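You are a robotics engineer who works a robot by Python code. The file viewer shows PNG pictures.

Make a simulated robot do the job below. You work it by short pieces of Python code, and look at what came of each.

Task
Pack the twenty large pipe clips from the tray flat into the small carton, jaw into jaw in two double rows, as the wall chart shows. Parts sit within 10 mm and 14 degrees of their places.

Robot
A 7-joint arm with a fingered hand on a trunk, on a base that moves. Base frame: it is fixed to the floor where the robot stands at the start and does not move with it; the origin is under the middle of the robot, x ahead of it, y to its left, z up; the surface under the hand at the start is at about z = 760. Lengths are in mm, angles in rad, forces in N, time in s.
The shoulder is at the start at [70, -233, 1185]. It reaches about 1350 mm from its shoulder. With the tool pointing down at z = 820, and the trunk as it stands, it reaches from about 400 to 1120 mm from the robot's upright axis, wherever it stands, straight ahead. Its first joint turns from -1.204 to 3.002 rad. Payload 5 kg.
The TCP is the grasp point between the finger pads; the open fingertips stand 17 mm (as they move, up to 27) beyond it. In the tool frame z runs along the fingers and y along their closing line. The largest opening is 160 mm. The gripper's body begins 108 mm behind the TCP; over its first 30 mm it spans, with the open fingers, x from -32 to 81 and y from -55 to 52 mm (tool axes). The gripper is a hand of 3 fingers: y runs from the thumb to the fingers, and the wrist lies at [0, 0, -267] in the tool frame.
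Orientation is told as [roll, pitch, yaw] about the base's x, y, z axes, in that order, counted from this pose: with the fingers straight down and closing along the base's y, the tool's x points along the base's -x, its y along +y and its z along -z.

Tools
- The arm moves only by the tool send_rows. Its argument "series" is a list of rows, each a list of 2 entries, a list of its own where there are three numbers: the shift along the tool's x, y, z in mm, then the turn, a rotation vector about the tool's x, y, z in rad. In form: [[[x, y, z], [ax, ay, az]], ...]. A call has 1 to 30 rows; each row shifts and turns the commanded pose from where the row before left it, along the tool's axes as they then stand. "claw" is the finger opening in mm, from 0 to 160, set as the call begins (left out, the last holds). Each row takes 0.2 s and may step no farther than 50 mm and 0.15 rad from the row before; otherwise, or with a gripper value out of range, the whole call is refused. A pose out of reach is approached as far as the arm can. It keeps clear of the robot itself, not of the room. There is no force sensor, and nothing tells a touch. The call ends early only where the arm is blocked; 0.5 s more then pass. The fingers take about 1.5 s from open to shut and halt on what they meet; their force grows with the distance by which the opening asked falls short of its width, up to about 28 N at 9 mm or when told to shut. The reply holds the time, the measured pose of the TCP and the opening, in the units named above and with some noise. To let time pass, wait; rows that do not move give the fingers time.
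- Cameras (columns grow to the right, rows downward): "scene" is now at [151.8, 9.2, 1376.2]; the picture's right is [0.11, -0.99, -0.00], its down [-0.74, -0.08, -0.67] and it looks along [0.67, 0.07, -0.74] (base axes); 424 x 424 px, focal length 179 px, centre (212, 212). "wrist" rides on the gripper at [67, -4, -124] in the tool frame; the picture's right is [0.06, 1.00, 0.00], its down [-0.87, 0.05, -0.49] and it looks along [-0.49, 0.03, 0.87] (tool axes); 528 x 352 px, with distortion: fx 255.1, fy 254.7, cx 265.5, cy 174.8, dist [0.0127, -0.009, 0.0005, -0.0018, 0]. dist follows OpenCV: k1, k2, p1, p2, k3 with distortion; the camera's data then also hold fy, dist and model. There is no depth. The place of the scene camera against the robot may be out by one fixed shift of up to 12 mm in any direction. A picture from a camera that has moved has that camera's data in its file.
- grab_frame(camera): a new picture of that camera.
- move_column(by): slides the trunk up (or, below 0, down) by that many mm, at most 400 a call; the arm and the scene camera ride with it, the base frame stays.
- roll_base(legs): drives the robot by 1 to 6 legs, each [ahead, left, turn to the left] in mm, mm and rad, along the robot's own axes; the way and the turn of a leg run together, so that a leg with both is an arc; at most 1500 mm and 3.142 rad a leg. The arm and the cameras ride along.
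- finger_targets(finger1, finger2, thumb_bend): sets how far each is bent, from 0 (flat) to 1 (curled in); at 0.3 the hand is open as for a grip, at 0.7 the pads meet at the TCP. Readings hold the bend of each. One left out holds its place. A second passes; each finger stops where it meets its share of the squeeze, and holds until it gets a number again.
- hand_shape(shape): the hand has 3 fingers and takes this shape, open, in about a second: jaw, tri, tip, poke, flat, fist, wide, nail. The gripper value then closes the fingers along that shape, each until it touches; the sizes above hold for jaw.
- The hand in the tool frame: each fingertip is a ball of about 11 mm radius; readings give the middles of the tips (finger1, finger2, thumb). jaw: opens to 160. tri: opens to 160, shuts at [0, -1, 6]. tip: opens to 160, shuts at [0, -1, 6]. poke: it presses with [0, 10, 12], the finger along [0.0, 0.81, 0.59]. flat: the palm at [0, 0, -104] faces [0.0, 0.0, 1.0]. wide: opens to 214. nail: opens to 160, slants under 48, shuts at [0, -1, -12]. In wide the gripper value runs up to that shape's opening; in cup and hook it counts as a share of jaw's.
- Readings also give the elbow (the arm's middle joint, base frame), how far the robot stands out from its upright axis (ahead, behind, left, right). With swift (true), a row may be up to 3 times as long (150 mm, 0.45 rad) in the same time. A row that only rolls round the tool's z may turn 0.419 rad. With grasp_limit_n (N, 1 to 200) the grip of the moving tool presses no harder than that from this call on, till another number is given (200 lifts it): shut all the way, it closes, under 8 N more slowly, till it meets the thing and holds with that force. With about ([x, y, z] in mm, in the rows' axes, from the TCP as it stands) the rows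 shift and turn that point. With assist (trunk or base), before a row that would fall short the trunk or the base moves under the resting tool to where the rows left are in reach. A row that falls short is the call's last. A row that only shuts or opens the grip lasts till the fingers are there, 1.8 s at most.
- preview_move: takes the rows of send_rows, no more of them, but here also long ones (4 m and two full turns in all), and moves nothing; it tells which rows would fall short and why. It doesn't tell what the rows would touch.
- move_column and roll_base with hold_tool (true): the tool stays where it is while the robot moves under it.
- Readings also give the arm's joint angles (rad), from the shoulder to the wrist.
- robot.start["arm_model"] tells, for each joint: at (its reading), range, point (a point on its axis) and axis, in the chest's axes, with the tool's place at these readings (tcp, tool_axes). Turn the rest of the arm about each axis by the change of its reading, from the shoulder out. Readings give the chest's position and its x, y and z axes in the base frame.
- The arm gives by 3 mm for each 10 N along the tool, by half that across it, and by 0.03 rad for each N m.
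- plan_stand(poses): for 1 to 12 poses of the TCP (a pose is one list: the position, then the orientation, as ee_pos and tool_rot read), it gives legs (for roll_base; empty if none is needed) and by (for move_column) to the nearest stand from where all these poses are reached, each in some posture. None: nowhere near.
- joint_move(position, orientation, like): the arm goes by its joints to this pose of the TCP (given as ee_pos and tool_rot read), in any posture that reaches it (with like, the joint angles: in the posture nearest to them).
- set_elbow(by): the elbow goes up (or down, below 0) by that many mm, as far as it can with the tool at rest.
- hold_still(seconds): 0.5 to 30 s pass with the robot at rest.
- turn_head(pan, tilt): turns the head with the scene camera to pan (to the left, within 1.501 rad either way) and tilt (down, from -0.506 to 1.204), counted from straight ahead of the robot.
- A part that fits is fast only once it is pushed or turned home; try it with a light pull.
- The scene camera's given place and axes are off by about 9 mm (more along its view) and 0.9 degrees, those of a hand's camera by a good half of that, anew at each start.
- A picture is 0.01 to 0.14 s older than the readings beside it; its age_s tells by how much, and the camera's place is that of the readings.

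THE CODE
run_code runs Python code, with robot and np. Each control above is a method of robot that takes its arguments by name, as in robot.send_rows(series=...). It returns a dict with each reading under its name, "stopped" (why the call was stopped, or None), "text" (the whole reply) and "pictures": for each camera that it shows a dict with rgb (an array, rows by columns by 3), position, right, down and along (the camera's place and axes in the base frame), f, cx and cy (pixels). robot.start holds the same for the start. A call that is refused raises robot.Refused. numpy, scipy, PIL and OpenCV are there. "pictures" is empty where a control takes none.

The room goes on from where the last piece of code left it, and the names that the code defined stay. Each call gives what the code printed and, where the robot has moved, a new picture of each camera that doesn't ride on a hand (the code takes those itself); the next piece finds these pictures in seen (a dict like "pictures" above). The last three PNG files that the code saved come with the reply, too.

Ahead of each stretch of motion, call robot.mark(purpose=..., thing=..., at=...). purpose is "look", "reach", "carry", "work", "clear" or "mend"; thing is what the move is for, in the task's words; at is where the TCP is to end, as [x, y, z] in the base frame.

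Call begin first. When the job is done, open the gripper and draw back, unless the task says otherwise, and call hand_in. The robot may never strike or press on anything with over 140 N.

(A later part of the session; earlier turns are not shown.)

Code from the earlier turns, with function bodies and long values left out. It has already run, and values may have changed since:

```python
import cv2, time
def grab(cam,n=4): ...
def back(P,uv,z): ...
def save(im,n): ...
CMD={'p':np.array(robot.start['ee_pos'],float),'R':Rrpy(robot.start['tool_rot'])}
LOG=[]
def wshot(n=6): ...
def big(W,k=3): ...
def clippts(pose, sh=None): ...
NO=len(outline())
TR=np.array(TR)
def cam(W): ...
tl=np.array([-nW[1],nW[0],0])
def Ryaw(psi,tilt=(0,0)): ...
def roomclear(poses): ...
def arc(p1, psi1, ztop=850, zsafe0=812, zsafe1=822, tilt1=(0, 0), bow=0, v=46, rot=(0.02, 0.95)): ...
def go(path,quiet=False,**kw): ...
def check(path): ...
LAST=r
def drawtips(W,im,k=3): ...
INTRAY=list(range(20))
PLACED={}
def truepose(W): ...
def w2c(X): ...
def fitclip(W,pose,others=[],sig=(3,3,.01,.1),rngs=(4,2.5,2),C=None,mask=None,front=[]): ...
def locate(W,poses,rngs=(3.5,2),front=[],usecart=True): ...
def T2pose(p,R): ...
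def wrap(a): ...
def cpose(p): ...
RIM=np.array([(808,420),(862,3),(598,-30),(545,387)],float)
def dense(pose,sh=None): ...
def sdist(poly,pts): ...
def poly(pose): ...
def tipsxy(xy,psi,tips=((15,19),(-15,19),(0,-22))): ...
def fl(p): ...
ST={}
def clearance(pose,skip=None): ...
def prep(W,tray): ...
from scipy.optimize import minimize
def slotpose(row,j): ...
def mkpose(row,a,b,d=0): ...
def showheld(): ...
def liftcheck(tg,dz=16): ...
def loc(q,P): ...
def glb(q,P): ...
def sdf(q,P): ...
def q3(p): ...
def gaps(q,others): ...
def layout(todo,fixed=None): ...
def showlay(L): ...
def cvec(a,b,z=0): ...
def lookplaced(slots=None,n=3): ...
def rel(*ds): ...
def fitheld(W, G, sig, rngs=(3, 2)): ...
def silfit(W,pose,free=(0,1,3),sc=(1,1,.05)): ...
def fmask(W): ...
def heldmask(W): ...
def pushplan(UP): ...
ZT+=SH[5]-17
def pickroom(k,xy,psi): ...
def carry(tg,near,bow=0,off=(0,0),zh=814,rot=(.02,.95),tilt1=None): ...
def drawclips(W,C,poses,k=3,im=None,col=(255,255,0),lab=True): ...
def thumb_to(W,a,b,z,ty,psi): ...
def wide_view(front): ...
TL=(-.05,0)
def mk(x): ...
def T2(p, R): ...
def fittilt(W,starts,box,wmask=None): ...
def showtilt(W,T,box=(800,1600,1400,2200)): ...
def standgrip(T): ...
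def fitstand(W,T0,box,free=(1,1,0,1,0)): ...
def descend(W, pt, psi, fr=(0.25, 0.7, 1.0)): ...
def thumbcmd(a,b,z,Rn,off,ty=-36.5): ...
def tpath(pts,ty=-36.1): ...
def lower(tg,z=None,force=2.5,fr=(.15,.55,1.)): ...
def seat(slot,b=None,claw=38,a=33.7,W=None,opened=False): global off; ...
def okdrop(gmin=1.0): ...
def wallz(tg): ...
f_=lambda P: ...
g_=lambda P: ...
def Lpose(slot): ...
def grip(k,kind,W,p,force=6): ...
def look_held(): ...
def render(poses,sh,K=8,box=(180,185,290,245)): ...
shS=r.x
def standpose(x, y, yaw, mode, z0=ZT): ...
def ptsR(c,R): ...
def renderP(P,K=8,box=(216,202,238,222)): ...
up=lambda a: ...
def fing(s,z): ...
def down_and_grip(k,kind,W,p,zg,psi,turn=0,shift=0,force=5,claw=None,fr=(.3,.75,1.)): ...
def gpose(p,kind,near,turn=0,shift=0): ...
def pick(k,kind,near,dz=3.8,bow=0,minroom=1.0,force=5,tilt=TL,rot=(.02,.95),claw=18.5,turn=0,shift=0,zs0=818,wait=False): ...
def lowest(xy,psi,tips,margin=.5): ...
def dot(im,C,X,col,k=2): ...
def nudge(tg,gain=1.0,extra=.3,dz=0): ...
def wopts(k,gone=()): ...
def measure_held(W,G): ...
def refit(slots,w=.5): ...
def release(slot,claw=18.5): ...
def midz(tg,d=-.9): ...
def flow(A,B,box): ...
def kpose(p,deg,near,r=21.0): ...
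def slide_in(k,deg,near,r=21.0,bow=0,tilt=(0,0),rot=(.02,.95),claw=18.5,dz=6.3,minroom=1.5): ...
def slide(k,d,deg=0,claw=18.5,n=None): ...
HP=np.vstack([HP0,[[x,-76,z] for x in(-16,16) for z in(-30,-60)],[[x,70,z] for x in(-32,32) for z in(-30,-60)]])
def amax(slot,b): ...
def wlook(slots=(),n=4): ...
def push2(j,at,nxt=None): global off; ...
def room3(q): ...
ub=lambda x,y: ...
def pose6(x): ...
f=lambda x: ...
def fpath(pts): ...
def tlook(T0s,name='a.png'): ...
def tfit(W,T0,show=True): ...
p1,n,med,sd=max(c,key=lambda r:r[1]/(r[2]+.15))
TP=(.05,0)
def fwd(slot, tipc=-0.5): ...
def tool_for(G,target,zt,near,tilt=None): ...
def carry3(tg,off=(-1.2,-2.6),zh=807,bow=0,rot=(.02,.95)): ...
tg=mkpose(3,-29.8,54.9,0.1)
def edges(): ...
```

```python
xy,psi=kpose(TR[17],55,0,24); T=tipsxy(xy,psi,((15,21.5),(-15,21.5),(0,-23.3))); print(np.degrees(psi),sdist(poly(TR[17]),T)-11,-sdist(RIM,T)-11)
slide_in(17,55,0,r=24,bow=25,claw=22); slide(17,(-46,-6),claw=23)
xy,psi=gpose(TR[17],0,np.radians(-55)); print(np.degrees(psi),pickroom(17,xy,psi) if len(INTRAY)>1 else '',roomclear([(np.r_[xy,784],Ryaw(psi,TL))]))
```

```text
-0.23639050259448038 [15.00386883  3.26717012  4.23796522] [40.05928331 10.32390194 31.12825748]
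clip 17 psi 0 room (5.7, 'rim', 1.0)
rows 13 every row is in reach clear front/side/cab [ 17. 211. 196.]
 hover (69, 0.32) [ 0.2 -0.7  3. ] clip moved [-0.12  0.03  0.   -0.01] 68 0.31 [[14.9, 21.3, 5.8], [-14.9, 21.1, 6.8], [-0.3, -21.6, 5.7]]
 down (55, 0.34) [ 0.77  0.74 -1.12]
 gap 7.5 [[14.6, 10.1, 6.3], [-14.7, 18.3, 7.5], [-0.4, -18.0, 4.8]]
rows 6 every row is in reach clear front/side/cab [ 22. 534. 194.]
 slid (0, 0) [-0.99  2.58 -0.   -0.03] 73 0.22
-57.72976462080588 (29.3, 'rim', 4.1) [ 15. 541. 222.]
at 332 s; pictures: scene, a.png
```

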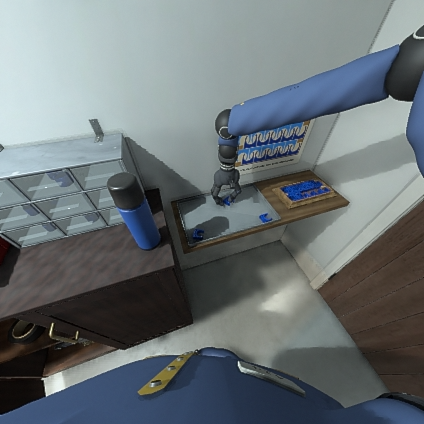

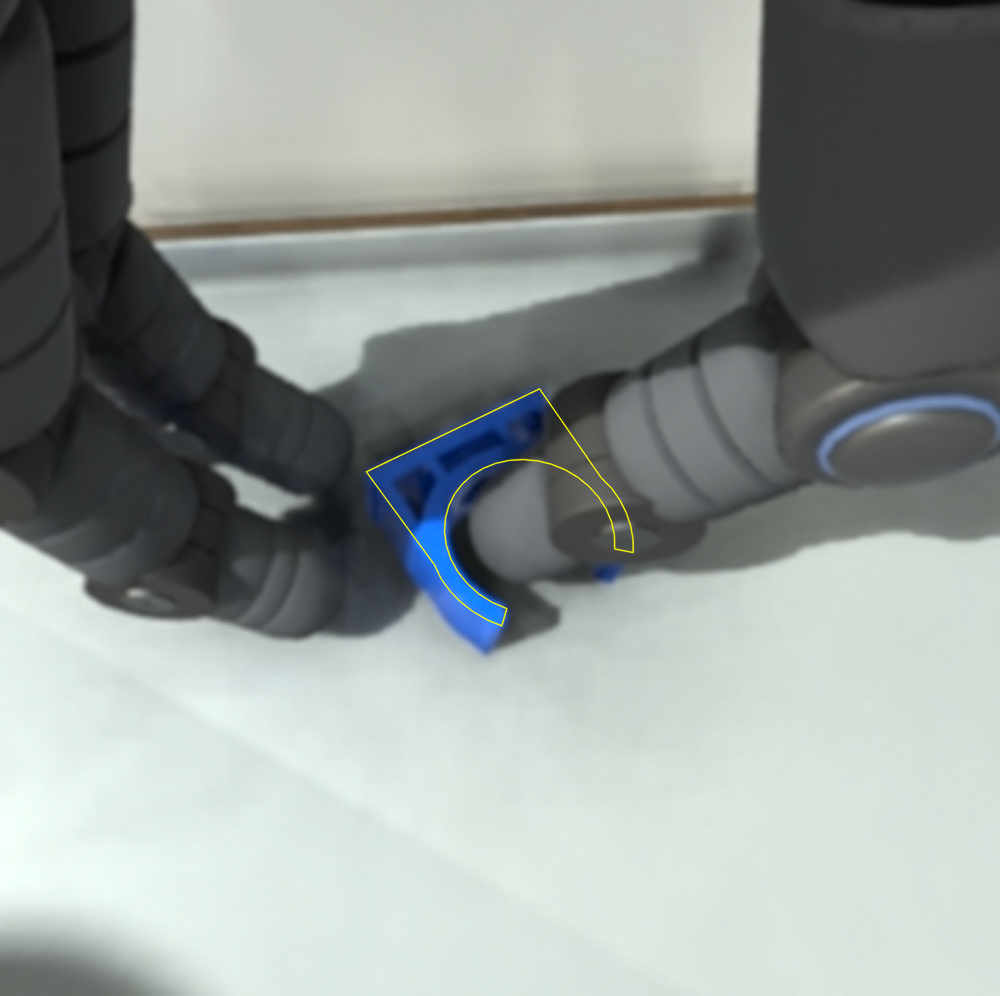

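```python
def down_and_grip(k,kind,W,p,zg,psi,turn=0,shift=0,force=5,claw=None,fr=(.3,.75,1.)):
    oth=[TR[j] for j in INTRAY if j!=k]; xy,psi=gpose(p,kind,psi,turn,shift)
    go(descend(W,np.r_[xy,zg-.9],psi,fr),quiet=True,**({'claw':claw} if claw else {}))
    for it in range(2):
        W=prep(wshot(4),INTRAY); q=locate(W,[TR[j] for j in INTRAY]+list(PLACED.values())); o=truepose(W)[0]-np.r_[xy,zg]; p,n,med,sd=fitclip(W,TR[k],oth,mask=heldmask(W)); print(' down',q,o.round(2),(p-TR[k]).round(2),'ee z',LAST['ee_pos'][2],'cmd',CMD['p'][2].round(1),LAST['fingertips']); ST['Wd']=W; ST['pd']=p
        if it or not .6<o[2]<1.8: break
        go(rel((0,0,-o[2]-.5)),quiet=True)
    assert -1.6<o[2]<.8 and np.linalg.norm(o[:2])<2.5
    return grip(k,kind,W,p,force)
tg=fwd((3,2),.05); tg[:3]+=cvec(-.3,0); print(cpose(tg),clearance(tg))
pick(17,0,-58,dz=4.0,zs0=807); W=carry3(tg,off=(-2.0,-2.2),bow=10); refit([(3,1)],.6); showheld()
```

```text
centre [-26.4  11.1] 0.1 {(4, 2): 2.5, (4, 3): 3.1, (2, 2): 2.4, (2, 3): 4.0, (3, 1): 2.3} 
 release at [-29.1  11.1   0.1] {(4, 2): 0.0, (4, 3): 0.8, (2, 2): 5.1, (3, 1): 2.5}
[-29.4         11.11824321   0.13807815] {(4, 2): -0.2, (4, 3): 0.6, (2, 2): 5.4, (3, 1): 2.5}
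clip 17 psi -58 room (29.3, 'rim', 4.1)
rows 8 every row is in reach clear front/side/cab [ 16. 531. 193.]
 hover (85, 0.27) [1.8 1.4 2.8] clip moved [ 0.04 -0.05  0.    0.01] 87 0.2 elbow 240 [[14.6, 20.6, 7.1], [-14.7, 20.0, 5.6], [0.3, -20.6, 4.2]]
 down (82, 0.3) [ 0.73 -0.27 -0.17] [ 0.05 -0.04  0.    0.  ] ee z 784.0 cmd 780.2 [[14.6, 20.6, 7.1], [-14.7, 20.0, 5.6], [0.3, -20.6, 4.2]]
 gap 7.4 [[15.1, 13.4, 6.7], [-15.1, 14.4, 6.6], [-0.3, -14.7, 5.4]] before [  0.58 -24.1   19.61]
 shut [ -0.16 -22.42  19.57] -2.1 93 0.26 pads [9.1, 9.0, 8.9]
rows 12 every row is in reach clear front/side/cab [ 17. 164. 223.]
held [ -0.18 -22.21  19.04] yaw -2.56 tilt [-0.01  -0.102] n 79 0.15 | free [ -0.2 -22.2  19. ] [-0.012 -0.103] 0.15
 view (940, 0.32) [ 0.5  0.7  1.   0.9 -0.8 -3. ] held at [-29.7   11.14   0.31] z 791.6 tool-cmd [1.2 2.3 2.5] gap 7.0 elbow 118
err [-0.3   0.02  0.17] {(4, 2): -0.5, (4, 3): 0.2, (2, 2): 5.6, (3, 1): 2.4} [[15.1, 13.4, 6.7], [-15.1, 14.4, 6.6], [-0.3, -14.7, 5.4]]
  refit (3, 1) [ 0.02 -0.01 -0.07] 96 0.13
at 339 s; pictures: scene, a.png
```

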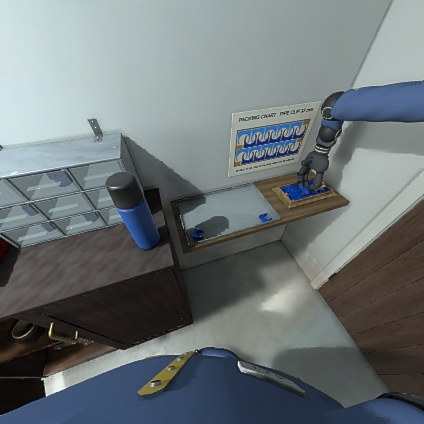

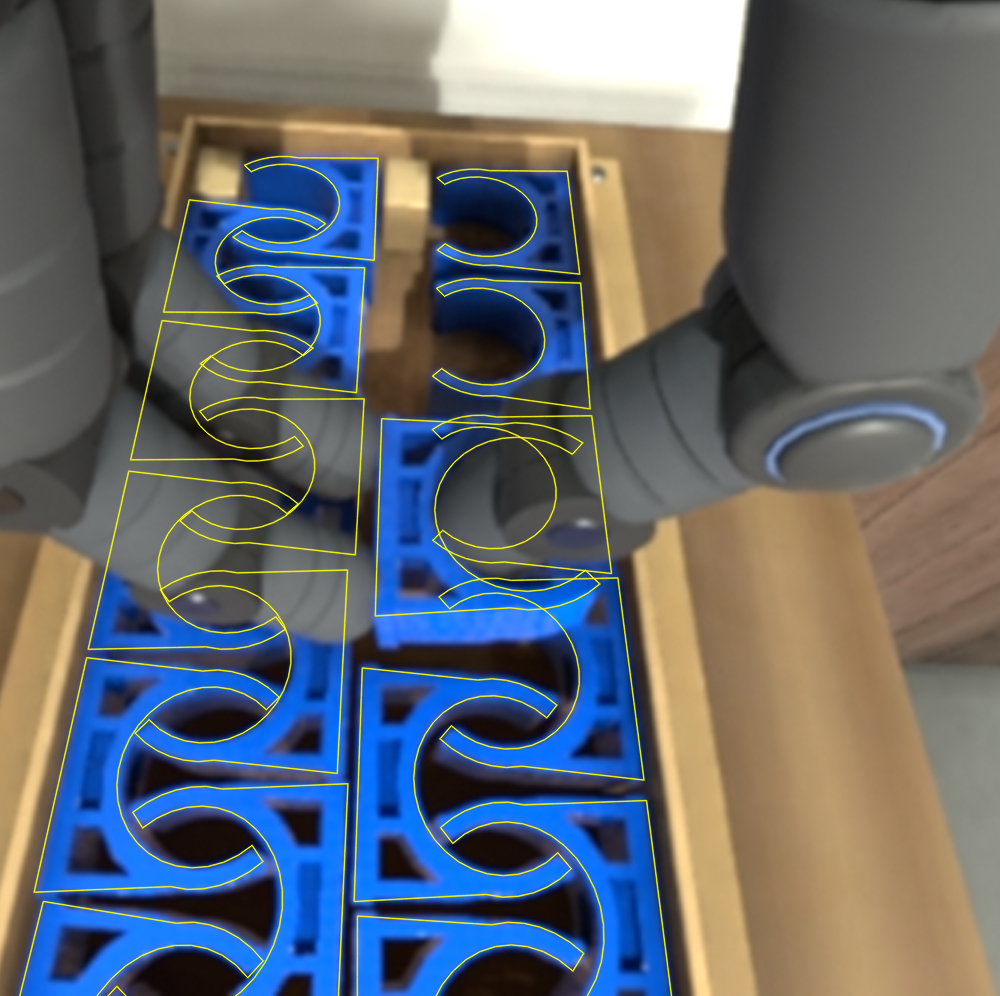

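```python
def drop3(slot,a,b,d=0,z=802.0):
    lower(mkpose(3,a-.2,b-.8,d),z=z,fr=(.35,1.)); edges()
    c0=clearance(ST['h']); c1=clearance(ST['h']+np.r_[cvec(2.8,-.4),0,0,0]); med,_=ST['q']
    ok=min(c1.values())>=1.25 and min(c0.values())>=-.8 and med<.33
    if ok: print(release(slot),LAST['fingertips'])
    else: print('NOT RELEASED',c0,c1); showheld()
drop3((3,2),-29.1,11.4,.1)
```

```text
held [ -0.15 -22.33  18.91] yaw -2.24 tilt [-0.005 -0.108] n 76 0.16 | free [ -0.1 -22.5  18.7] [-0.005 -0.117] 0.17
 view (969, 0.3) [ 0.4 -1.   0.2  1.8 -0.3 -3.3] held at [-28.    10.82   0.03] z 785.0 tool-cmd [2.6 2.7 3.3] gap 7.6 elbow 124
 target [-29.3  10.6   0.1] err [ 1.3   0.22 -0.07] tool z 802.8 of 802.0 {(4, 2): 1.1, (4, 3): 1.7, (2, 2): 4.0, (2, 3): 5.5, (3, 1): 2.7} [[15.1, 13.4, 6.7], [-15.1, 14.4, 6.6], [-0.3, -14.7, 5.4]]
 back bottom [[-1.6, -9.9, 782.1], [-1.6, 31.5, 782.3]] tips bottom [[-40.7, -3.8, 786.3], [-40.7, 25.4, 786.5]] after swing {(4, 2): 3.7, (4, 3): 3.7, (2, 2): 1.2, (2, 3): 2.7, (3, 1): 2.7}
NOT RELEASED {(4, 2): 1.1, (4, 3): 1.7, (2, 2): 4.0, (2, 3): 5.5, (3, 1): 2.7} {(4, 2): 3.8, (4, 3): 3.3, (2, 2): 1.2, (2, 3): 2.7, (3, 1): 3.1}
at 340 s; pictures: scene, a.png
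```

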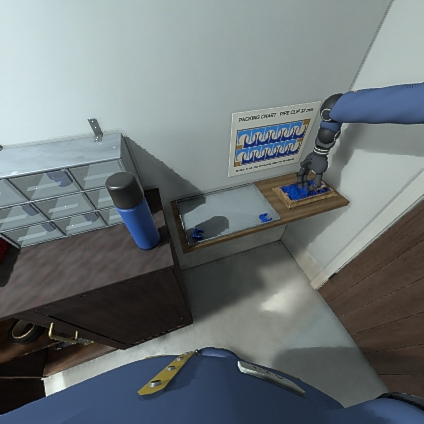

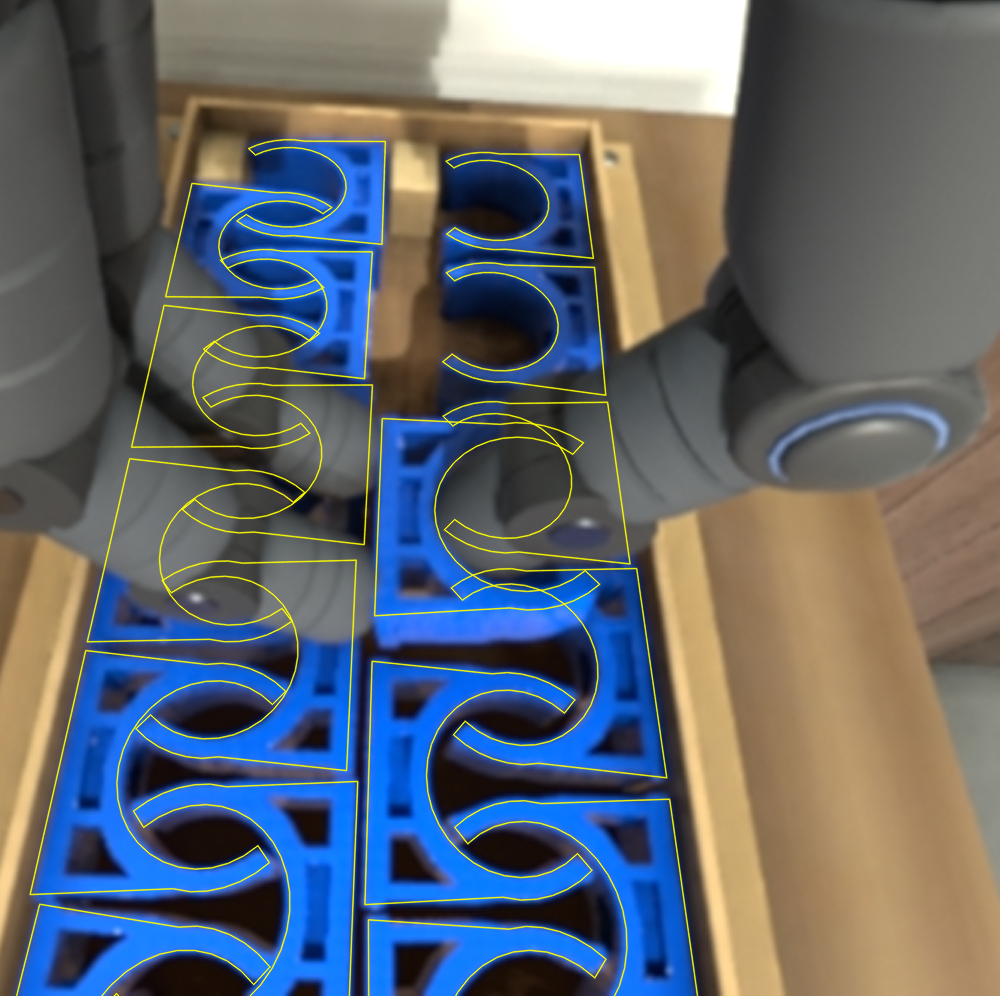

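```python
def try3(slot):
    edges(); c0=clearance(ST['h']); c1=clearance(ST['h']+np.r_[cvec(2.8,-.4),0,0,0]); med,_=ST['q']
    if min(c1.values())>=1.25 and min(c0.values())>=-.8 and med<.33: print(release(slot),LAST['fingertips'])
    else: print('NOT RELEASED',c0,c1); showheld()
nudge(mkpose(3,-29.1,11.2,.1),dz=-.7); try3((3,2))
```

```text
held [ -0.15 -22.28  19.54] yaw -2.09 tilt [-0.003 -0.096] n 77 0.17 | free [ -0.2 -22.3  19.6] [-0.004 -0.095] 0.17
 view (951, 0.32) [ 0.2  1.6  0.5  1.7 -0.6 -3.5] held at [-29.91  10.52  -0.13] z 783.2 tool-cmd [2.1 2.  2.8] gap 6.8 elbow 120
 err [-0.81 -0.68 -0.23] {(4, 2): -0.6, (4, 3): -0.2, (2, 2): 6.0, (3, 1): 3.2} (0.17, np.float64(0.09500024614803372))
 back bottom [[-3.5, -10.2, 780.6], [-3.4, 31.2, 780.8]] tips bottom [[-42.7, -4.0, 784.4], [-42.6, 25.1, 784.5]] after swing {(4, 2): 2.0, (4, 3): 2.2, (2, 2): 3.2, (2, 3): 4.6, (3, 1): 3.0}
landed (3, 2) [-26.72  10.26  -0.43] 81 0.12 shift [ 3.19 -0.26 -0.3 ] free dz,tilt 0.8 [-0.004 -0.007] 0.09 {(4, 2): 2.4, (4, 3): 2.3, (2, 2): 2.8, (2, 3): 4.1, (3, 1): 3.4}
   nb (4, 3) [-0.4  0.   0.2] 76 0.21
   nb (3, 1) [ 0.  -0.  -0.1] 93 0.13
True [[15.4, 21.3, 5.1], [-15.0, 22.7, 6.0], [-0.2, -20.2, 6.1]]
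at 342 s; pictures: scene, a.png
```

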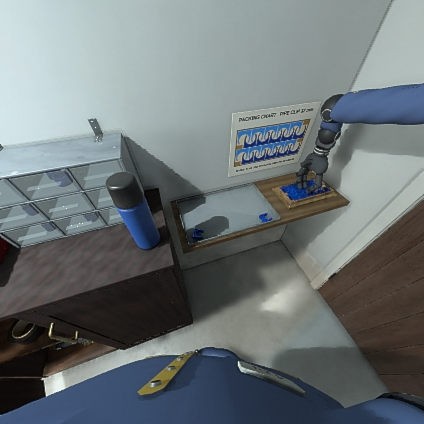

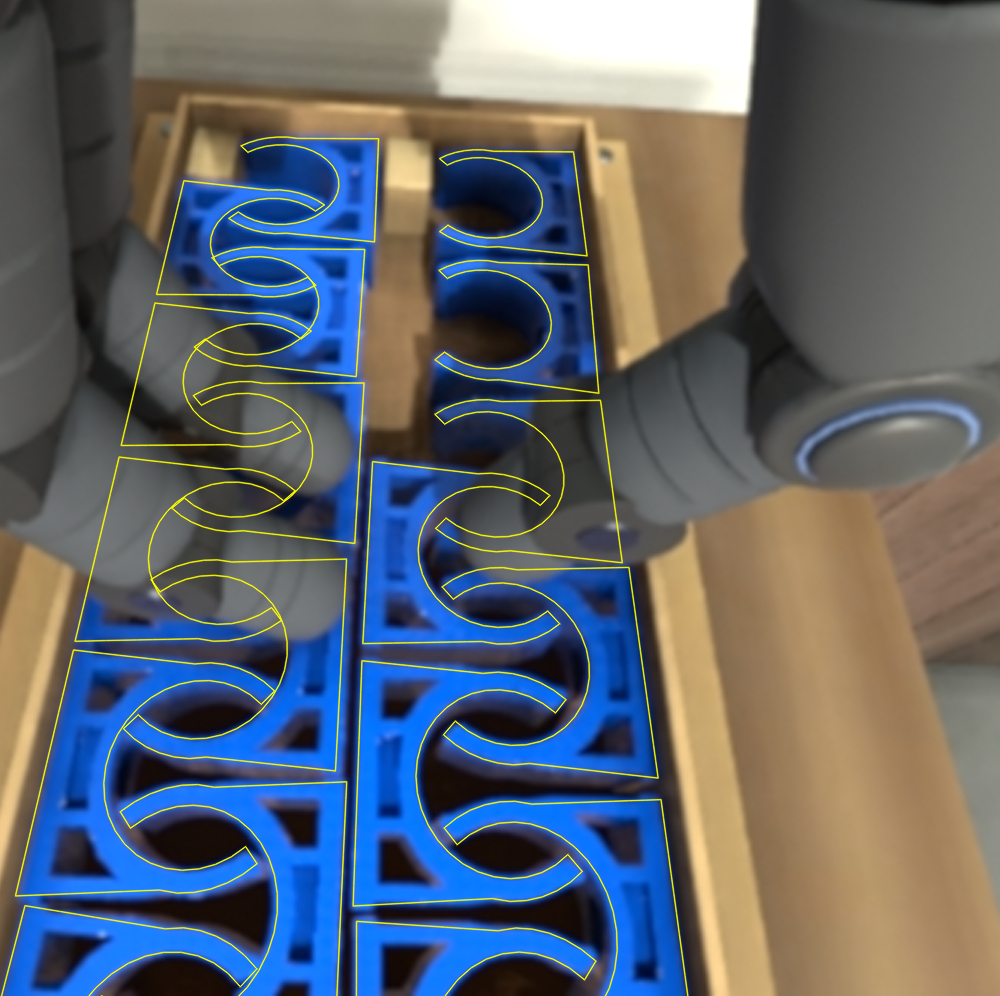

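```python
S=grab('scene',6); im=np.clip(cv2.resize(S['rgb'][150:290,80:230],None,fx=7,fy=7,interpolation=cv2.INTER_CUBIC)*1.3,0,255).astype(np.uint8); save(im,'a.png')
for z in (850,870,890):
    c=back(S,np.array([147,240.]),z); e=back(S,np.array([160,238.]),z); e2=back(S,np.array([166,236.]),z); print(z,c.round(),(c@tl).round(),(e@tl).round(),(e2@tl).round())
xy,psi=kpose(TR[0],-32.4,np.radians(-50)); X=HP@Ryaw(psi).T+np.r_[xy,786]; i=np.argsort(-X@tl)[:6]; print(np.c_[X[i],X[i]@tl].round())
```

```text
850 [535. 524. 850.] 453.0 409.0 388.0
870 [521. 518. 870.] 449.0 406.0 386.0
890 [506. 512. 890.] 445.0 404.0 384.0
[[555. 426. 931. 354.]
 [562. 418. 894. 345.]
 [530. 406. 931. 337.]
 [638. 418. 816. 335.]
 [638. 418. 846. 335.]
 [627. 410. 953. 329.]]
at 342 s; pictures: a.png
```

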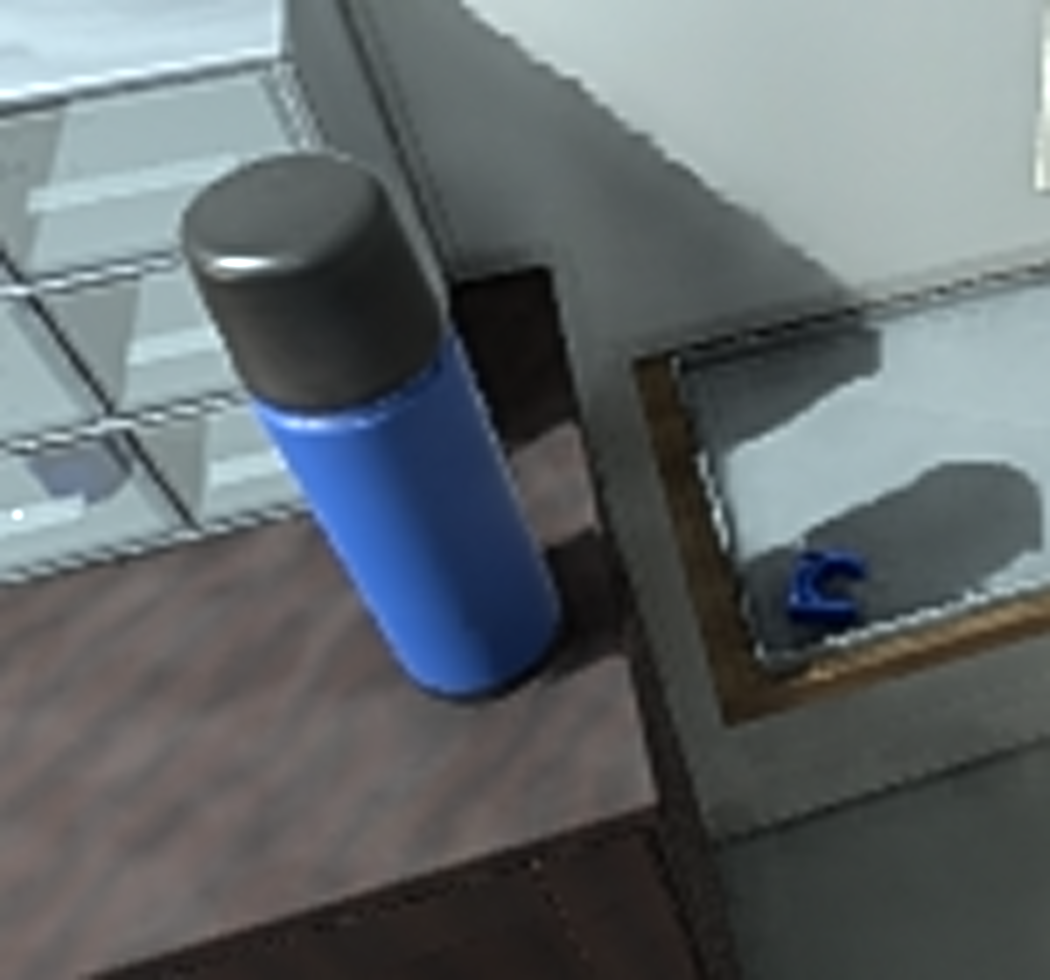

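```python
slide_in(0,-32.4,-50,r=21.5); slide(0,(12,-22))
xy,psi=gpose(TR[0],0,np.radians(-18)); print(np.degrees(psi),pickroom(0,xy,psi),roomclear([(np.r_[xy,784],Ryaw(psi,TL))]))
```

```text
clip 0 psi -50 room (6.8, 'rim', 2.7)
rows 16 every row is in reach clear front/side/cab [102. 169.  26.]
 hover (49, 0.32) [ 2.7 -0.5  2.3] clip moved [-0.25  0.1   0.    0.  ] 64 0.2 [[15.0, 19.7, 5.7], [-14.7, 19.9, 6.1], [-0.3, -21.0, 5.3]]
 down (39, 0.51) [-1.51  0.63  0.28]
 gap 2.7 [[14.7, 12.7, 7.4], [-15.3, 11.2, 5.9], [-0.1, -13.3, 4.8]]
rows 3 every row is in reach clear front/side/cab [150. 709.  31.]
 slid (0, 0) [-2.48  1.63 -0.    0.08] 81 0.2
-12.785008600864881 (18.4, 'rim', 4.0) [183. 698.  26.]
at 351 s; pictures: scene, a.png
```

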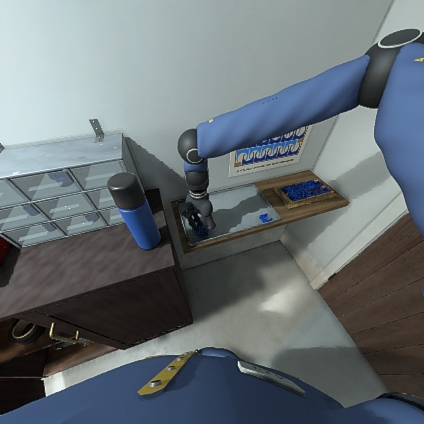

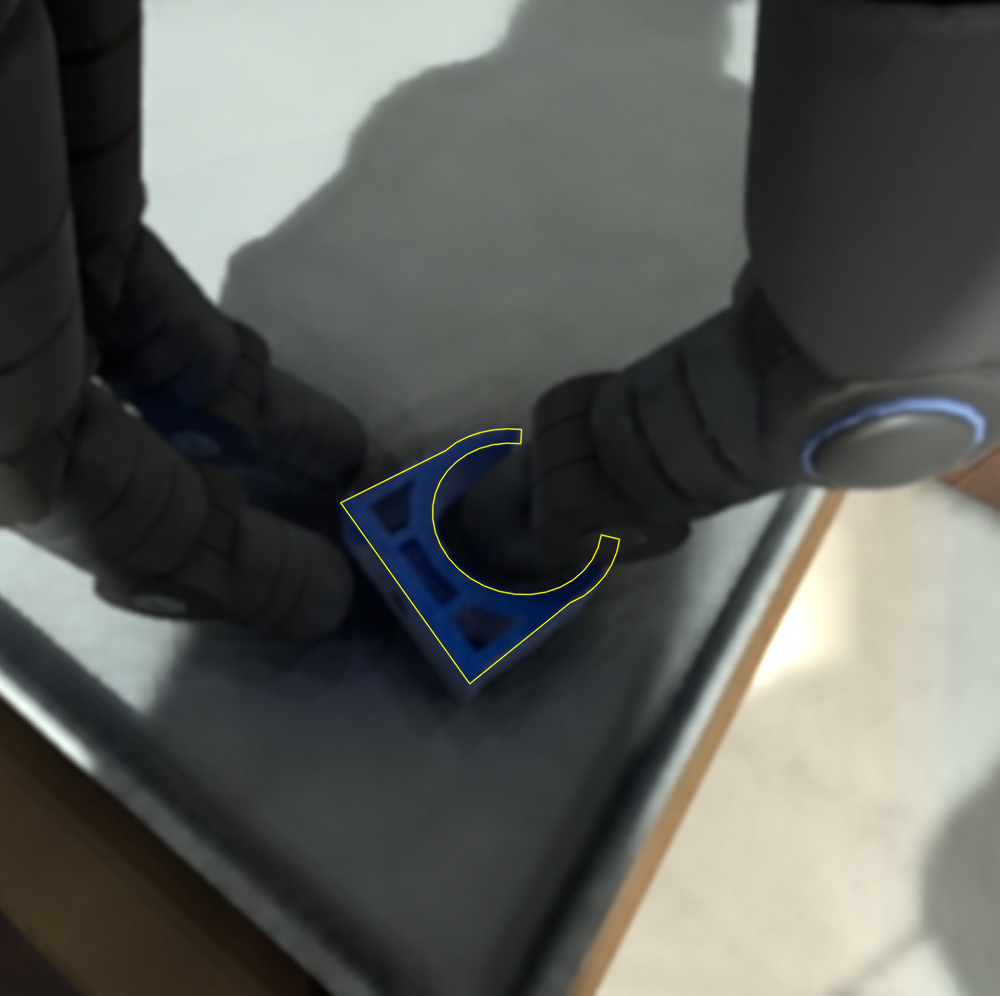

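```python
tg=fwd((3,3),.05); tg[:3]+=cvec(-.6,.3); print(cpose(tg),clearance(tg),clearance(tg+np.r_[cvec(2.9,-.4),0]))
pick(0,0,-13,dz=4.0,zs0=807); W=carry3(tg,off=(-2.2,-2.4)); refit([(3,2)],.6); showheld()
```

```text
centre [-25.7 -32.7] -0.4 {(4, 1): 2.4, (4, 2): 1.6, (2, 1): 3.7, (2, 2): 1.6, (3, 2): 1.6} 
 release at [-27.7 -32.7  -0.4] {(4, 1): 0.7, (4, 2): 0.0, (2, 1): 5.7, (2, 2): 3.6, (3, 2): 1.6}
[-28.3        -32.36685711  -0.40356492] {(4, 1): 0.0, (4, 2): -0.3, (2, 2): 4.2, (3, 2): 1.3} {(4, 1): 2.7, (4, 2): 1.7, (2, 1): 3.3, (2, 2): 1.3, (3, 2): 1.7}
clip 0 psi -13 room (18.4, 'rim', 4.0)
rows 6 every row is in reach clear front/side/cab [150. 696.  28.]
 hover (76, 0.24) [-0.8  1.9  1.9] clip moved [ 0.11 -0.    0.    0.01] 74 0.21 elbow 309 [[15.5, 19.8, 6.1], [-14.5, 19.8, 7.3], [0.0, -20.3, 4.8]]
 down (71, 0.3) [-0.02 -0.03  0.05] [-0.03  0.04  0.   -0.  ] ee z 783.8 cmd 781.1 [[15.5, 19.8, 6.1], [-14.5, 19.8, 7.3], [0.0, -20.3, 4.8]]
 gap 6.4 [[14.7, 15.9, 6.2], [-15.8, 14.3, 7.1], [-0.5, -15.5, 4.8]] before [ -0.2  -23.51  19.94]
 shut [ -0.02 -22.15  19.93] 1.6 77 0.29 pads [10.4, 9.7, 10.0]
rows 17 every row is in reach clear front/side/cab [100. 122.  28.]
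Traceback (most recent call last):
  File "code163", line 2, in <module>
    pick(0,0,-13,dz=4.0,zs0=807); W=carry3(tg,off=(-2.2,-2.4)); refit([(3,2)],.6); showheld()
                                    ~~~~~~^^^^^^^^^^^^^^^^^^^^
  File "code154", line 17, in carry3
    W=look_held(); print('err',(cpose(ST['h'])-cpose(tg)).round(2),clearance(ST['h']),LAST['fingertips']); return W
  File "code102", line 11, in look_held
    W=prep(wshot(4),INTRAY); assert LAST['finger_gap']>1,'clip lost'
                                    ^^^^^^^^^^^^^^^^^^^^
AssertionError: clip lost
at 361 s; pictures: scene
```

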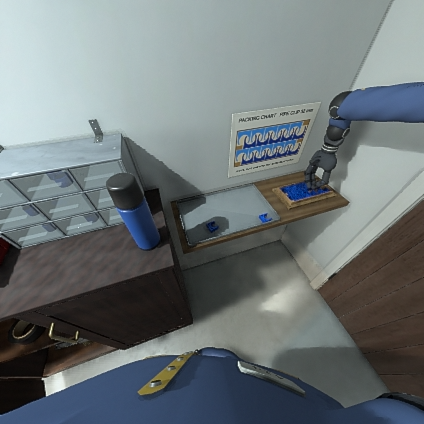

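```python
print(LAST['fingertips'])
S=grab('scene',16); rgb=S['rgb']; Bs=np.clip((rgb[...,2]-.5*(rgb[...,0]+rgb[...,1]))/np.maximum(rgb[...,2],30),0,1)
def scenefit(px):
    box=(int(px[0])-11,int(px[1])-10,int(px[0])+11,int(px[1])+10); Bb=np.clip((Bs[box[1]:box[3],box[0]:box[2]]-.15)/.55,0,1); c0=back(S,np.array(px,float)-shS,775); res=[]
    def P_(x,mode): return ptsR(*standpose(x[0],x[1],x[2],mode)) if mode<2 else clippts(np.r_[x[0]+7*np.cos(x[2]),x[1]+7*np.sin(x[2]),ZT,x[2]])
    for mode in (0,1,2):
        for yaw in np.arange(0,6.28 if mode!=1 else 3.14,.52):
            f=lambda x:((renderP(P_([c0[0]+x[0]*4,c0[1]+x[1]*4,yaw+x[2]*.2],mode),box=box)-Bb)**2).sum()
            r=minimize(f,np.zeros(3),method='Nelder-Mead',options=dict(initial_simplex=np.vstack([np.zeros(3),np.eye(3)]),xatol=.05,maxfev=100)); res.append((round(float(r.fun),2),mode,round(float(c0[0]+r.x[0]*4),1),round(float(c0[1]+r.x[1]*4),1),round(np.degrees(yaw+r.x[2]*.2))%360))
    res.sort(); print(res[:8]); b_=res[0]; up=lambda a:cv2.resize(a,None,fx=20,fy=20,interpolation=cv2.INTER_CUBIC)
    save(np.hstack([up(rgb[box[1]:box[3],box[0]:box[2]])*1.6,np.repeat(up(Bb)[...,None],3,2)*255,np.repeat(up(renderP(P_([b_[2],b_[3],np.radians(b_[4])],b_[1]),box=box))[...,None],3,2)*255]),'a.png'); return b_
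b_=scenefit((211,227)); print(TR[0])
for c_,r_ in LOG[-4:]: print(np.round(r_['joint angles'],2),r_['elbow'],r_['time'])
print(LOG[-1][1]['text'][:600])
```

```text
[[15.3, 6.3, 5.7], [-14.2, 5.6, 5.9], [-1.0, -8.0, 4.2]]
[(4.04, 2, 615.5, 275.6, 291), (4.06, 2, 615.6, 275.6, 290), (4.07, 2, 616.2, 275.2, 292), (4.08, 2, 616.1, 275.3, 291), (13.13, 0, 606.3, 278.6, 279), (13.17, 0, 606.2, 278.3, 278), (13.18, 0, 606.5, 278.3, 279), (13.45, 0, 605.1, 282.8, 97)]
[598.20016959 314.44595346 762.92313312  -1.78585463]
[ 1.88  0.18 -1.96  2.01 -1.09  0.13  1.73] [494.2, -58.0, 1337.4] 352.2
[ 1.84  0.17 -1.98  2.   -1.09  0.1   1.72] [497.6, -54.3, 1318.1] 353.1
[ 1.84  0.17 -1.98  2.   -1.09  0.09  1.72] [497.6, -54.3, 1318.1] 354.4
[ 1.87  0.64 -2.19  1.29 -1.26  0.35  1.74] [343.1, -268.3, 1300.1] 358.8
time: 358.8
ee_pos: [741.3, -260.9, 809.2]
tool_rot: [-0.05, 0.0, -1.418]
finger_gap: 0.0
shape: jaw
bend: [0.71, 0.71, 0.7]
fingertips: [[15.3, 6.3, 5.7], [-14.2, 5.6, 5.9], [-1.0, -8.0, 4.2]]
joint angles: [1.866, 0.642, -2.194, 1.292, -1.257, 0.347, 1.74]
elbow: [343.1, -268.3, 1300.1]
joints allow a turn about the tool's z of: [1.222, -4.887]
trunk travel left (down, up): [-575.0, 365.0]
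robot x, y, heading: [4.0, 406.3, -0.303]
stands out: [973.0, 280.0, 280.0, 650.0]
chest position: [8.1, 400.3, 1185.0]
chest axes: [[0.955, -0.2967, -0.0053], [0.2967, 0.955, 0.0044], [0.0037, -0.0058, 1.
at 372 s; pictures: a.png
```

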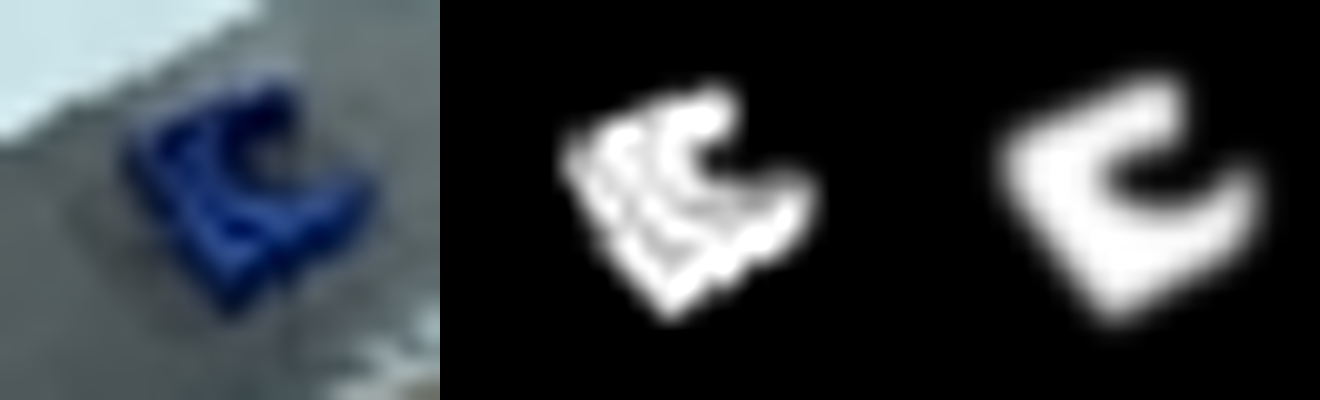

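```python
TR[0]=np.r_[618.2,269.0,ZT,np.radians(-69)]; INTRAY.append(0); TK=(-.015,0)
zg=ZT+17+4.0; xy,psi=gpose(TR[0],0,np.radians(21)); print(pickroom(0,xy,psi))
path=arc(np.r_[xy,807]-[.5,1,1.5],psi,ztop=838,zsafe0=818,zsafe1=814,tilt1=TK); assert check(path)
robot.mark(purpose='mend',thing='pipe clip that slipped back into the tray',at=fl(np.r_[xy,zg])); go(path,quiet=True,claw=18.5)
W=prep(wshot(5),INTRAY); c=[fitclip(W,TR[0]+[dx,dy,0,a],[],rngs=(6,4,2.5,2)) for a in (-.08,0,.08) for dx,dy in ((0,0),(3,0),(-3,0),(0,3),(0,-3))]; p,n,med,sd=max(c,key=lambda r:r[1]/(r[2]+.15)); print((p-TR[0]).round(2),n,med,LAST['fingertips'],LAST['ee_pos'],CMD['p']); TR[0]=p
save(drawtips(W,drawclips(W,cam(W),[p],lab=False,im=np.clip(big(W)*1.4,0,255).astype(np.uint8)))[200:,400:1400],'a.png')
```

```text
(17.3, 'rim', 4.0)
rows 15 every row is in reach clear front/side/cab [ 99. 133.  74.]
[ 2.15  1.27  0.   -0.03] 71 0.21 [[14.7, 20.4, 7.1], [-15.2, 20.2, 6.0], [-0.4, -20.9, 5.2]] [608.7, 290.9, 808.3] [609.60088434 289.09891764 805.5       ]
at 378 s; pictures: scene, a.png
```

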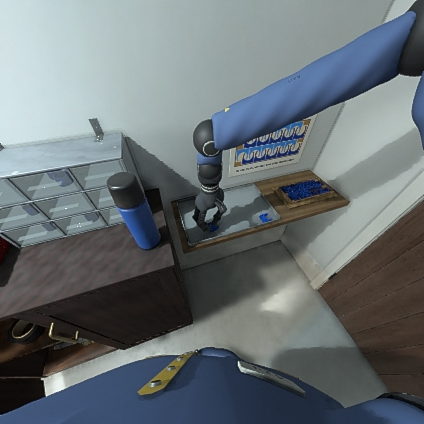

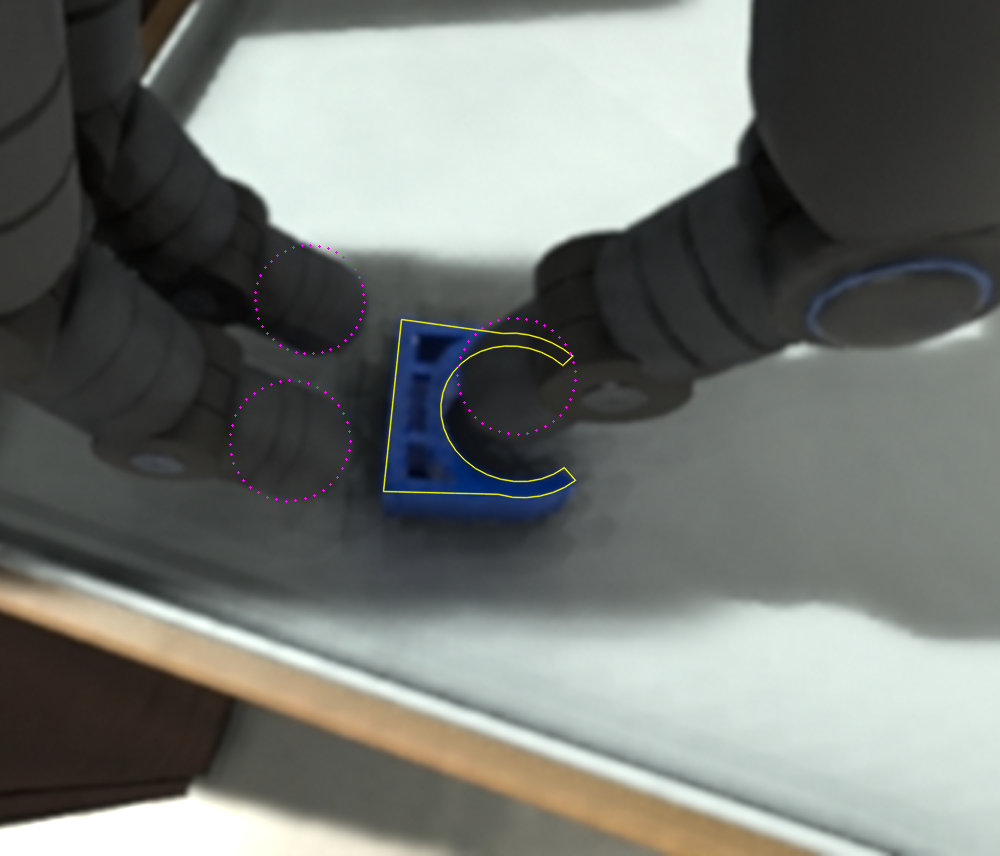

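```python
def carry3(tg,off=(-1.2,-2.6),zh=807,bow=0,rot=(.02,.95)):
    pt,psi=tool_for(ST['G'],tg,zh,np.radians(-83),TP); pre=rel((0,0,6),(0,0,15)); p0=CMD['p'].copy(); CMD['p']=pre[-1][0]
    try: path=pre+arc(pt+cvec(*off),psi,ztop=832,zsafe0=806,zsafe1=819,bow=bow,rot=rot,tilt1=TP)
    finally: CMD['p']=p0
    assert check(path); robot.mark(purpose='carry',thing='pipe clip to the small carton',at=fl(np.r_[pt[:2],802.2])); go(path,quiet=True)
    W=look_held(); print('err',(cpose(ST['h'])-cpose(tg)).round(2),clearance(ST['h']),LAST['fingertips']); return W
print(locate(W,[TR[j] for j in INTRAY])); p,n,med,sd=fitclip(W,TR[0],[]); TR[0]=p
down_and_grip(0,0,W,p,zg-.2,psi)
W=carry3(tg,off=(-2.2,-2.4)); refit([(3,2)],.6); showheld()
```

```text
(71, 0.26)
 down (76, 0.3) [ 0.64  0.55 -1.22] [-0.03  0.07 -0.   -0.  ] ee z 781.8 cmd 780.3 [[14.7, 20.4, 7.1], [-15.2, 20.2, 6.0], [-0.4, -20.9, 5.2]]
 gap 8.6 [[14.9, 13.8, 6.0], [-14.5, 15.0, 6.1], [0.0, -14.4, 4.2]] before [  0.7  -23.19  19.15]
 shut [ -0.4  -21.83  19.15] -1.3 80 0.26 pads [9.1, 9.6, 8.9]
rows 18 every row is in reach clear front/side/cab [100. 120.  74.]
held [ -0.09 -22.55  19.35] yaw -0.63 tilt [ 0.009 -0.078] n 80 0.19 | free [  0.4 -22.5  18.8] [-0.006 -0.075] 0.16
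 view (692, 0.34) [ 0.4  1.3 -0.9 -1.  -0.6 -3. ] held at [-28.72 -32.45  -1.26] z 791.7 tool-cmd [2.2 2.2 2.9] gap 8.2 elbow 117
err [-0.42 -0.09 -0.86] {(4, 1): -0.3, (4, 2): -0.7, (2, 2): 4.3, (3, 2): 1.8} [[14.9, 13.8, 6.0], [-14.9, 13.9, 6.0], [-0.1, -15.9, 5.0]]
  refit (3, 2) [ 0.15 -0.07  0.23] 95 0.13
at 385 s; pictures: scene, a.png
```

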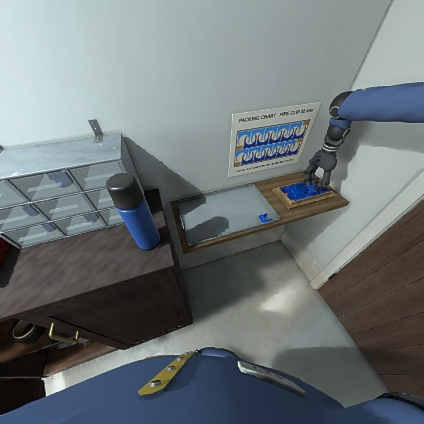

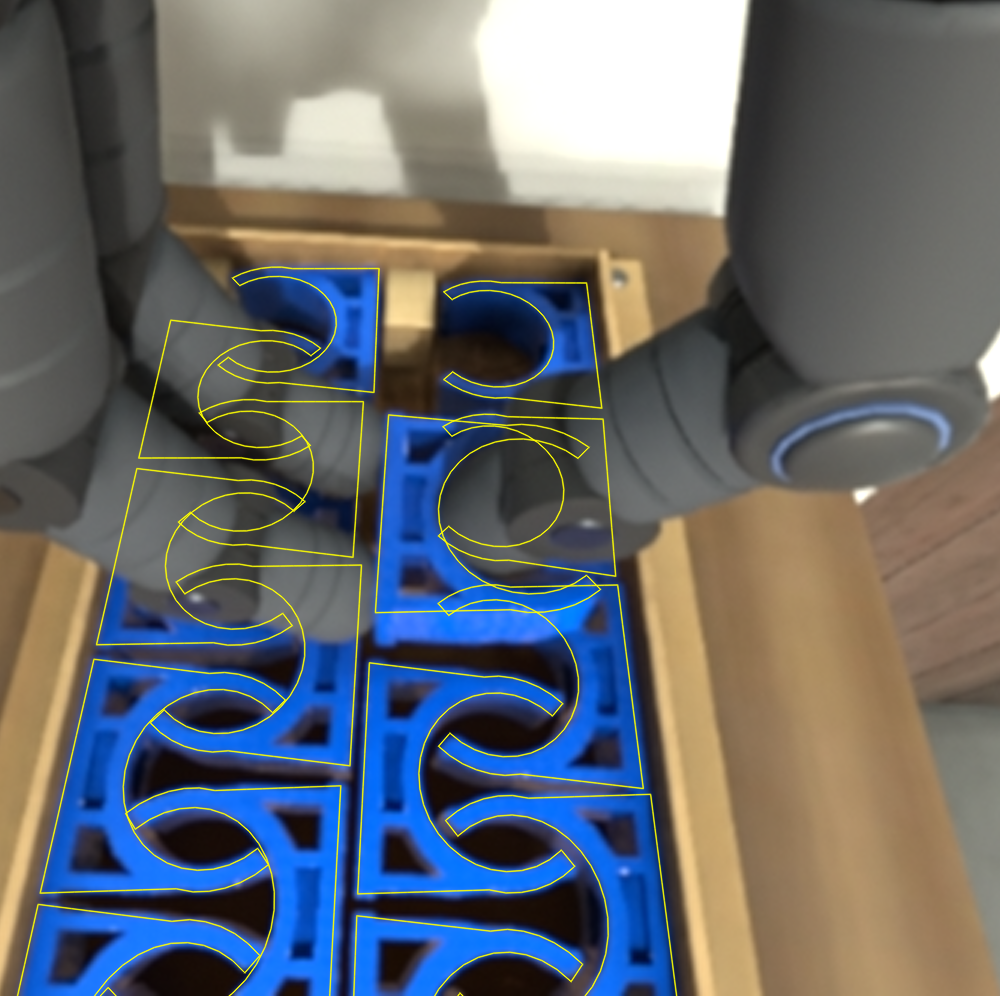

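```python
refit([(4,2),(2,2)],.4)
def bestrel(slot,a0,b0):
    oth=[q3(p) for p in PLACED.values()]; r4=[q3(p) for s,p in PLACED.items() if s[0]==4]; ot=[q3(p) for s,p in PLACED.items() if s[0]!=4]; res=[]
    for a in a0+np.arange(-1.5,1.6,.3):
        for b in b0+np.arange(-1.5,1.6,.3):
            for d in (-1.5,-.75,0,.75):
                g=min(gaps(q3(mkpose(3,a+3.3,b-.2,d)),ot).min(),gaps(q3(mkpose(3,a+1.2,b+.2,d)),ot).min(),gaps(q3(mkpose(3,a+2.0,b-.6,d)),r4)[6:].min()+.4,gaps(q3(mkpose(3,a+2.0,b,d)),r4)[6:].min()+.4); res.append((round(g,2),round(a,1),round(b,1),d))
    res.sort(reverse=True); print(res[:4]); return res[0]
g,a_,b__,d_=bestrel((3,3),-28.4,-32.6)
lower(mkpose(3,a_-.4,b__-.6,d_),z=801.8,fr=(.35,1.)); edges(); showheld()
```

```text
refit (4, 2) [-0.68  0.05 -0.06] 64 0.19
  refit (2, 2) [0.1  0.18 0.05] 47 0.12
[(np.float64(1.14), np.float64(-29.0), np.float64(-32.0), -1.5), (np.float64(1.09), np.float64(-28.7), np.float64(-32.3), -0.75), (np.float64(1.05), np.float64(-29.0), np.float64(-32.3), -1.5), (np.float64(1.04), np.float64(-28.4), np.float64(-32.6), 0)]
held [ -0.09 -22.31  19.86] yaw -0.47 tilt [ 0.01  -0.069] n 79 0.17 | free [  0.3 -22.1  19.5] [-0.003 -0.059] 0.15
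 view (697, 0.31) [ 0.8  1.9 -0.2 -1.  -0.7 -3.2] held at [-28.6  -32.44  -1.42] z 782.7 tool-cmd [2.8 2.6 2.5] gap 8.4 elbow 119
 target [-29.4 -32.6  -1.5] err [0.8  0.16 0.08] tool z 801.4 of 801.8 {(4, 1): -0.2, (4, 2): -0.4, (2, 2): 4.1, (3, 2): 1.9} [[14.9, 13.8, 6.0], [-15.3, 14.9, 5.8], [-0.1, -15.9, 5.0]]
 back bottom [[-2.6, -53.8, 781.0], [-1.6, -12.4, 780.6]] tips bottom [[-41.7, -46.7, 783.7], [-41.0, -17.5, 783.4]] after swing {(4, 1): 2.2, (4, 2): 1.8, (2, 1): 3.8, (2, 2): 1.3, (3, 2): 1.9}
at 386 s; pictures: scene, a.png
```

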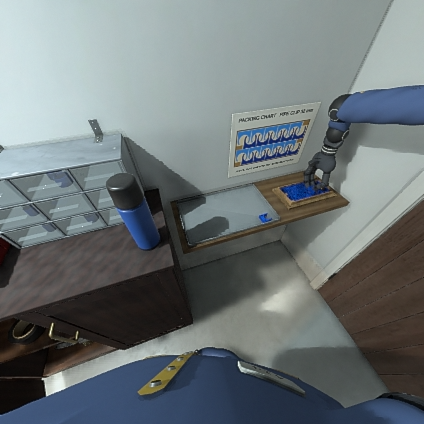

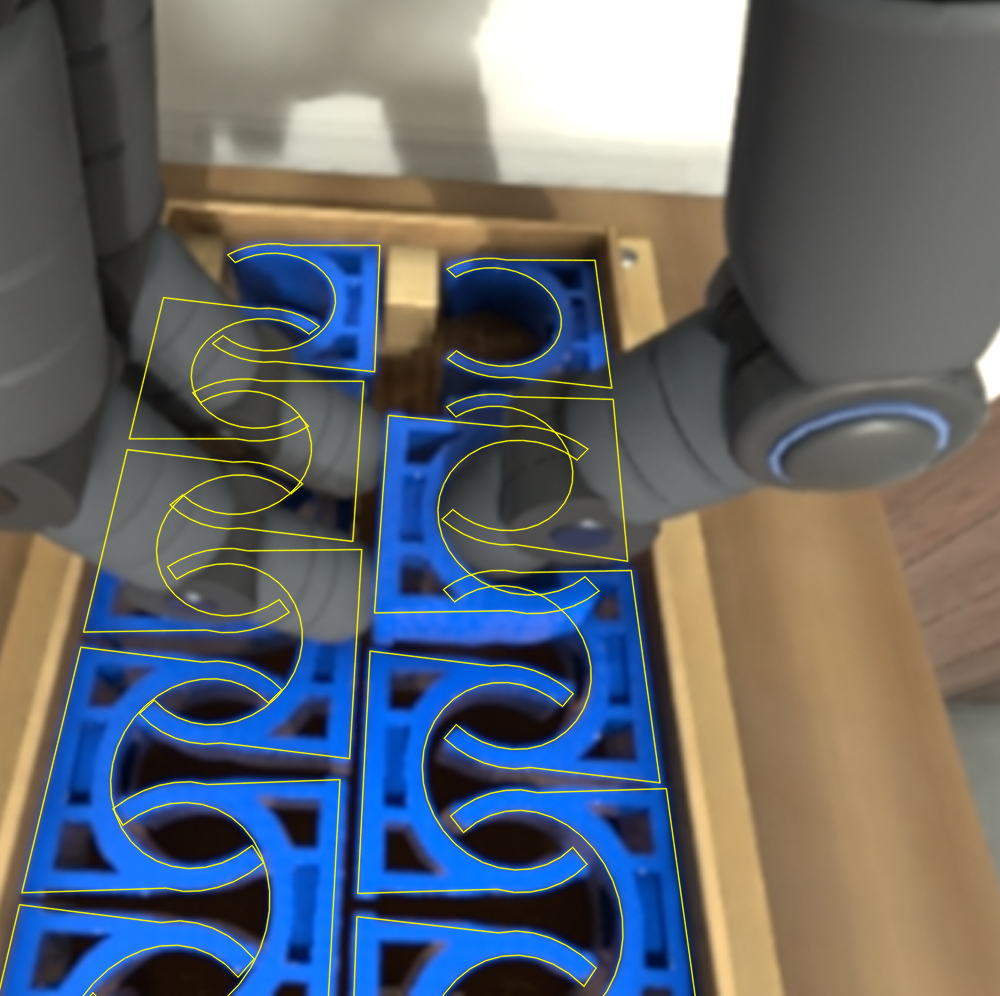

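```python
print(release((3,3)),LAST['fingertips'])
```

```text
landed (3, 3) [-24.99 -32.72   0.3 ] 70 0.15 shift [ 3.61 -0.28  1.72] free dz,tilt -0.1 [0.003 0.024] 0.14 {(4, 1): 3.0, (4, 2): 2.1, (2, 1): 2.7, (2, 2): 1.0, (3, 2): 1.4}
   nb (4, 2) [-0.4  0.  -0.1] 82 0.14
   nb (2, 2) [0.2 0.2 0. ] 46 0.14
   nb (3, 2) [ 0.1 -0.   0.1] 94 0.13
True [[15.1, 18.6, 5.7], [-15.2, 19.1, 6.2], [-0.7, -20.7, 5.6]]
at 387 s; pictures: scene, a.png
```

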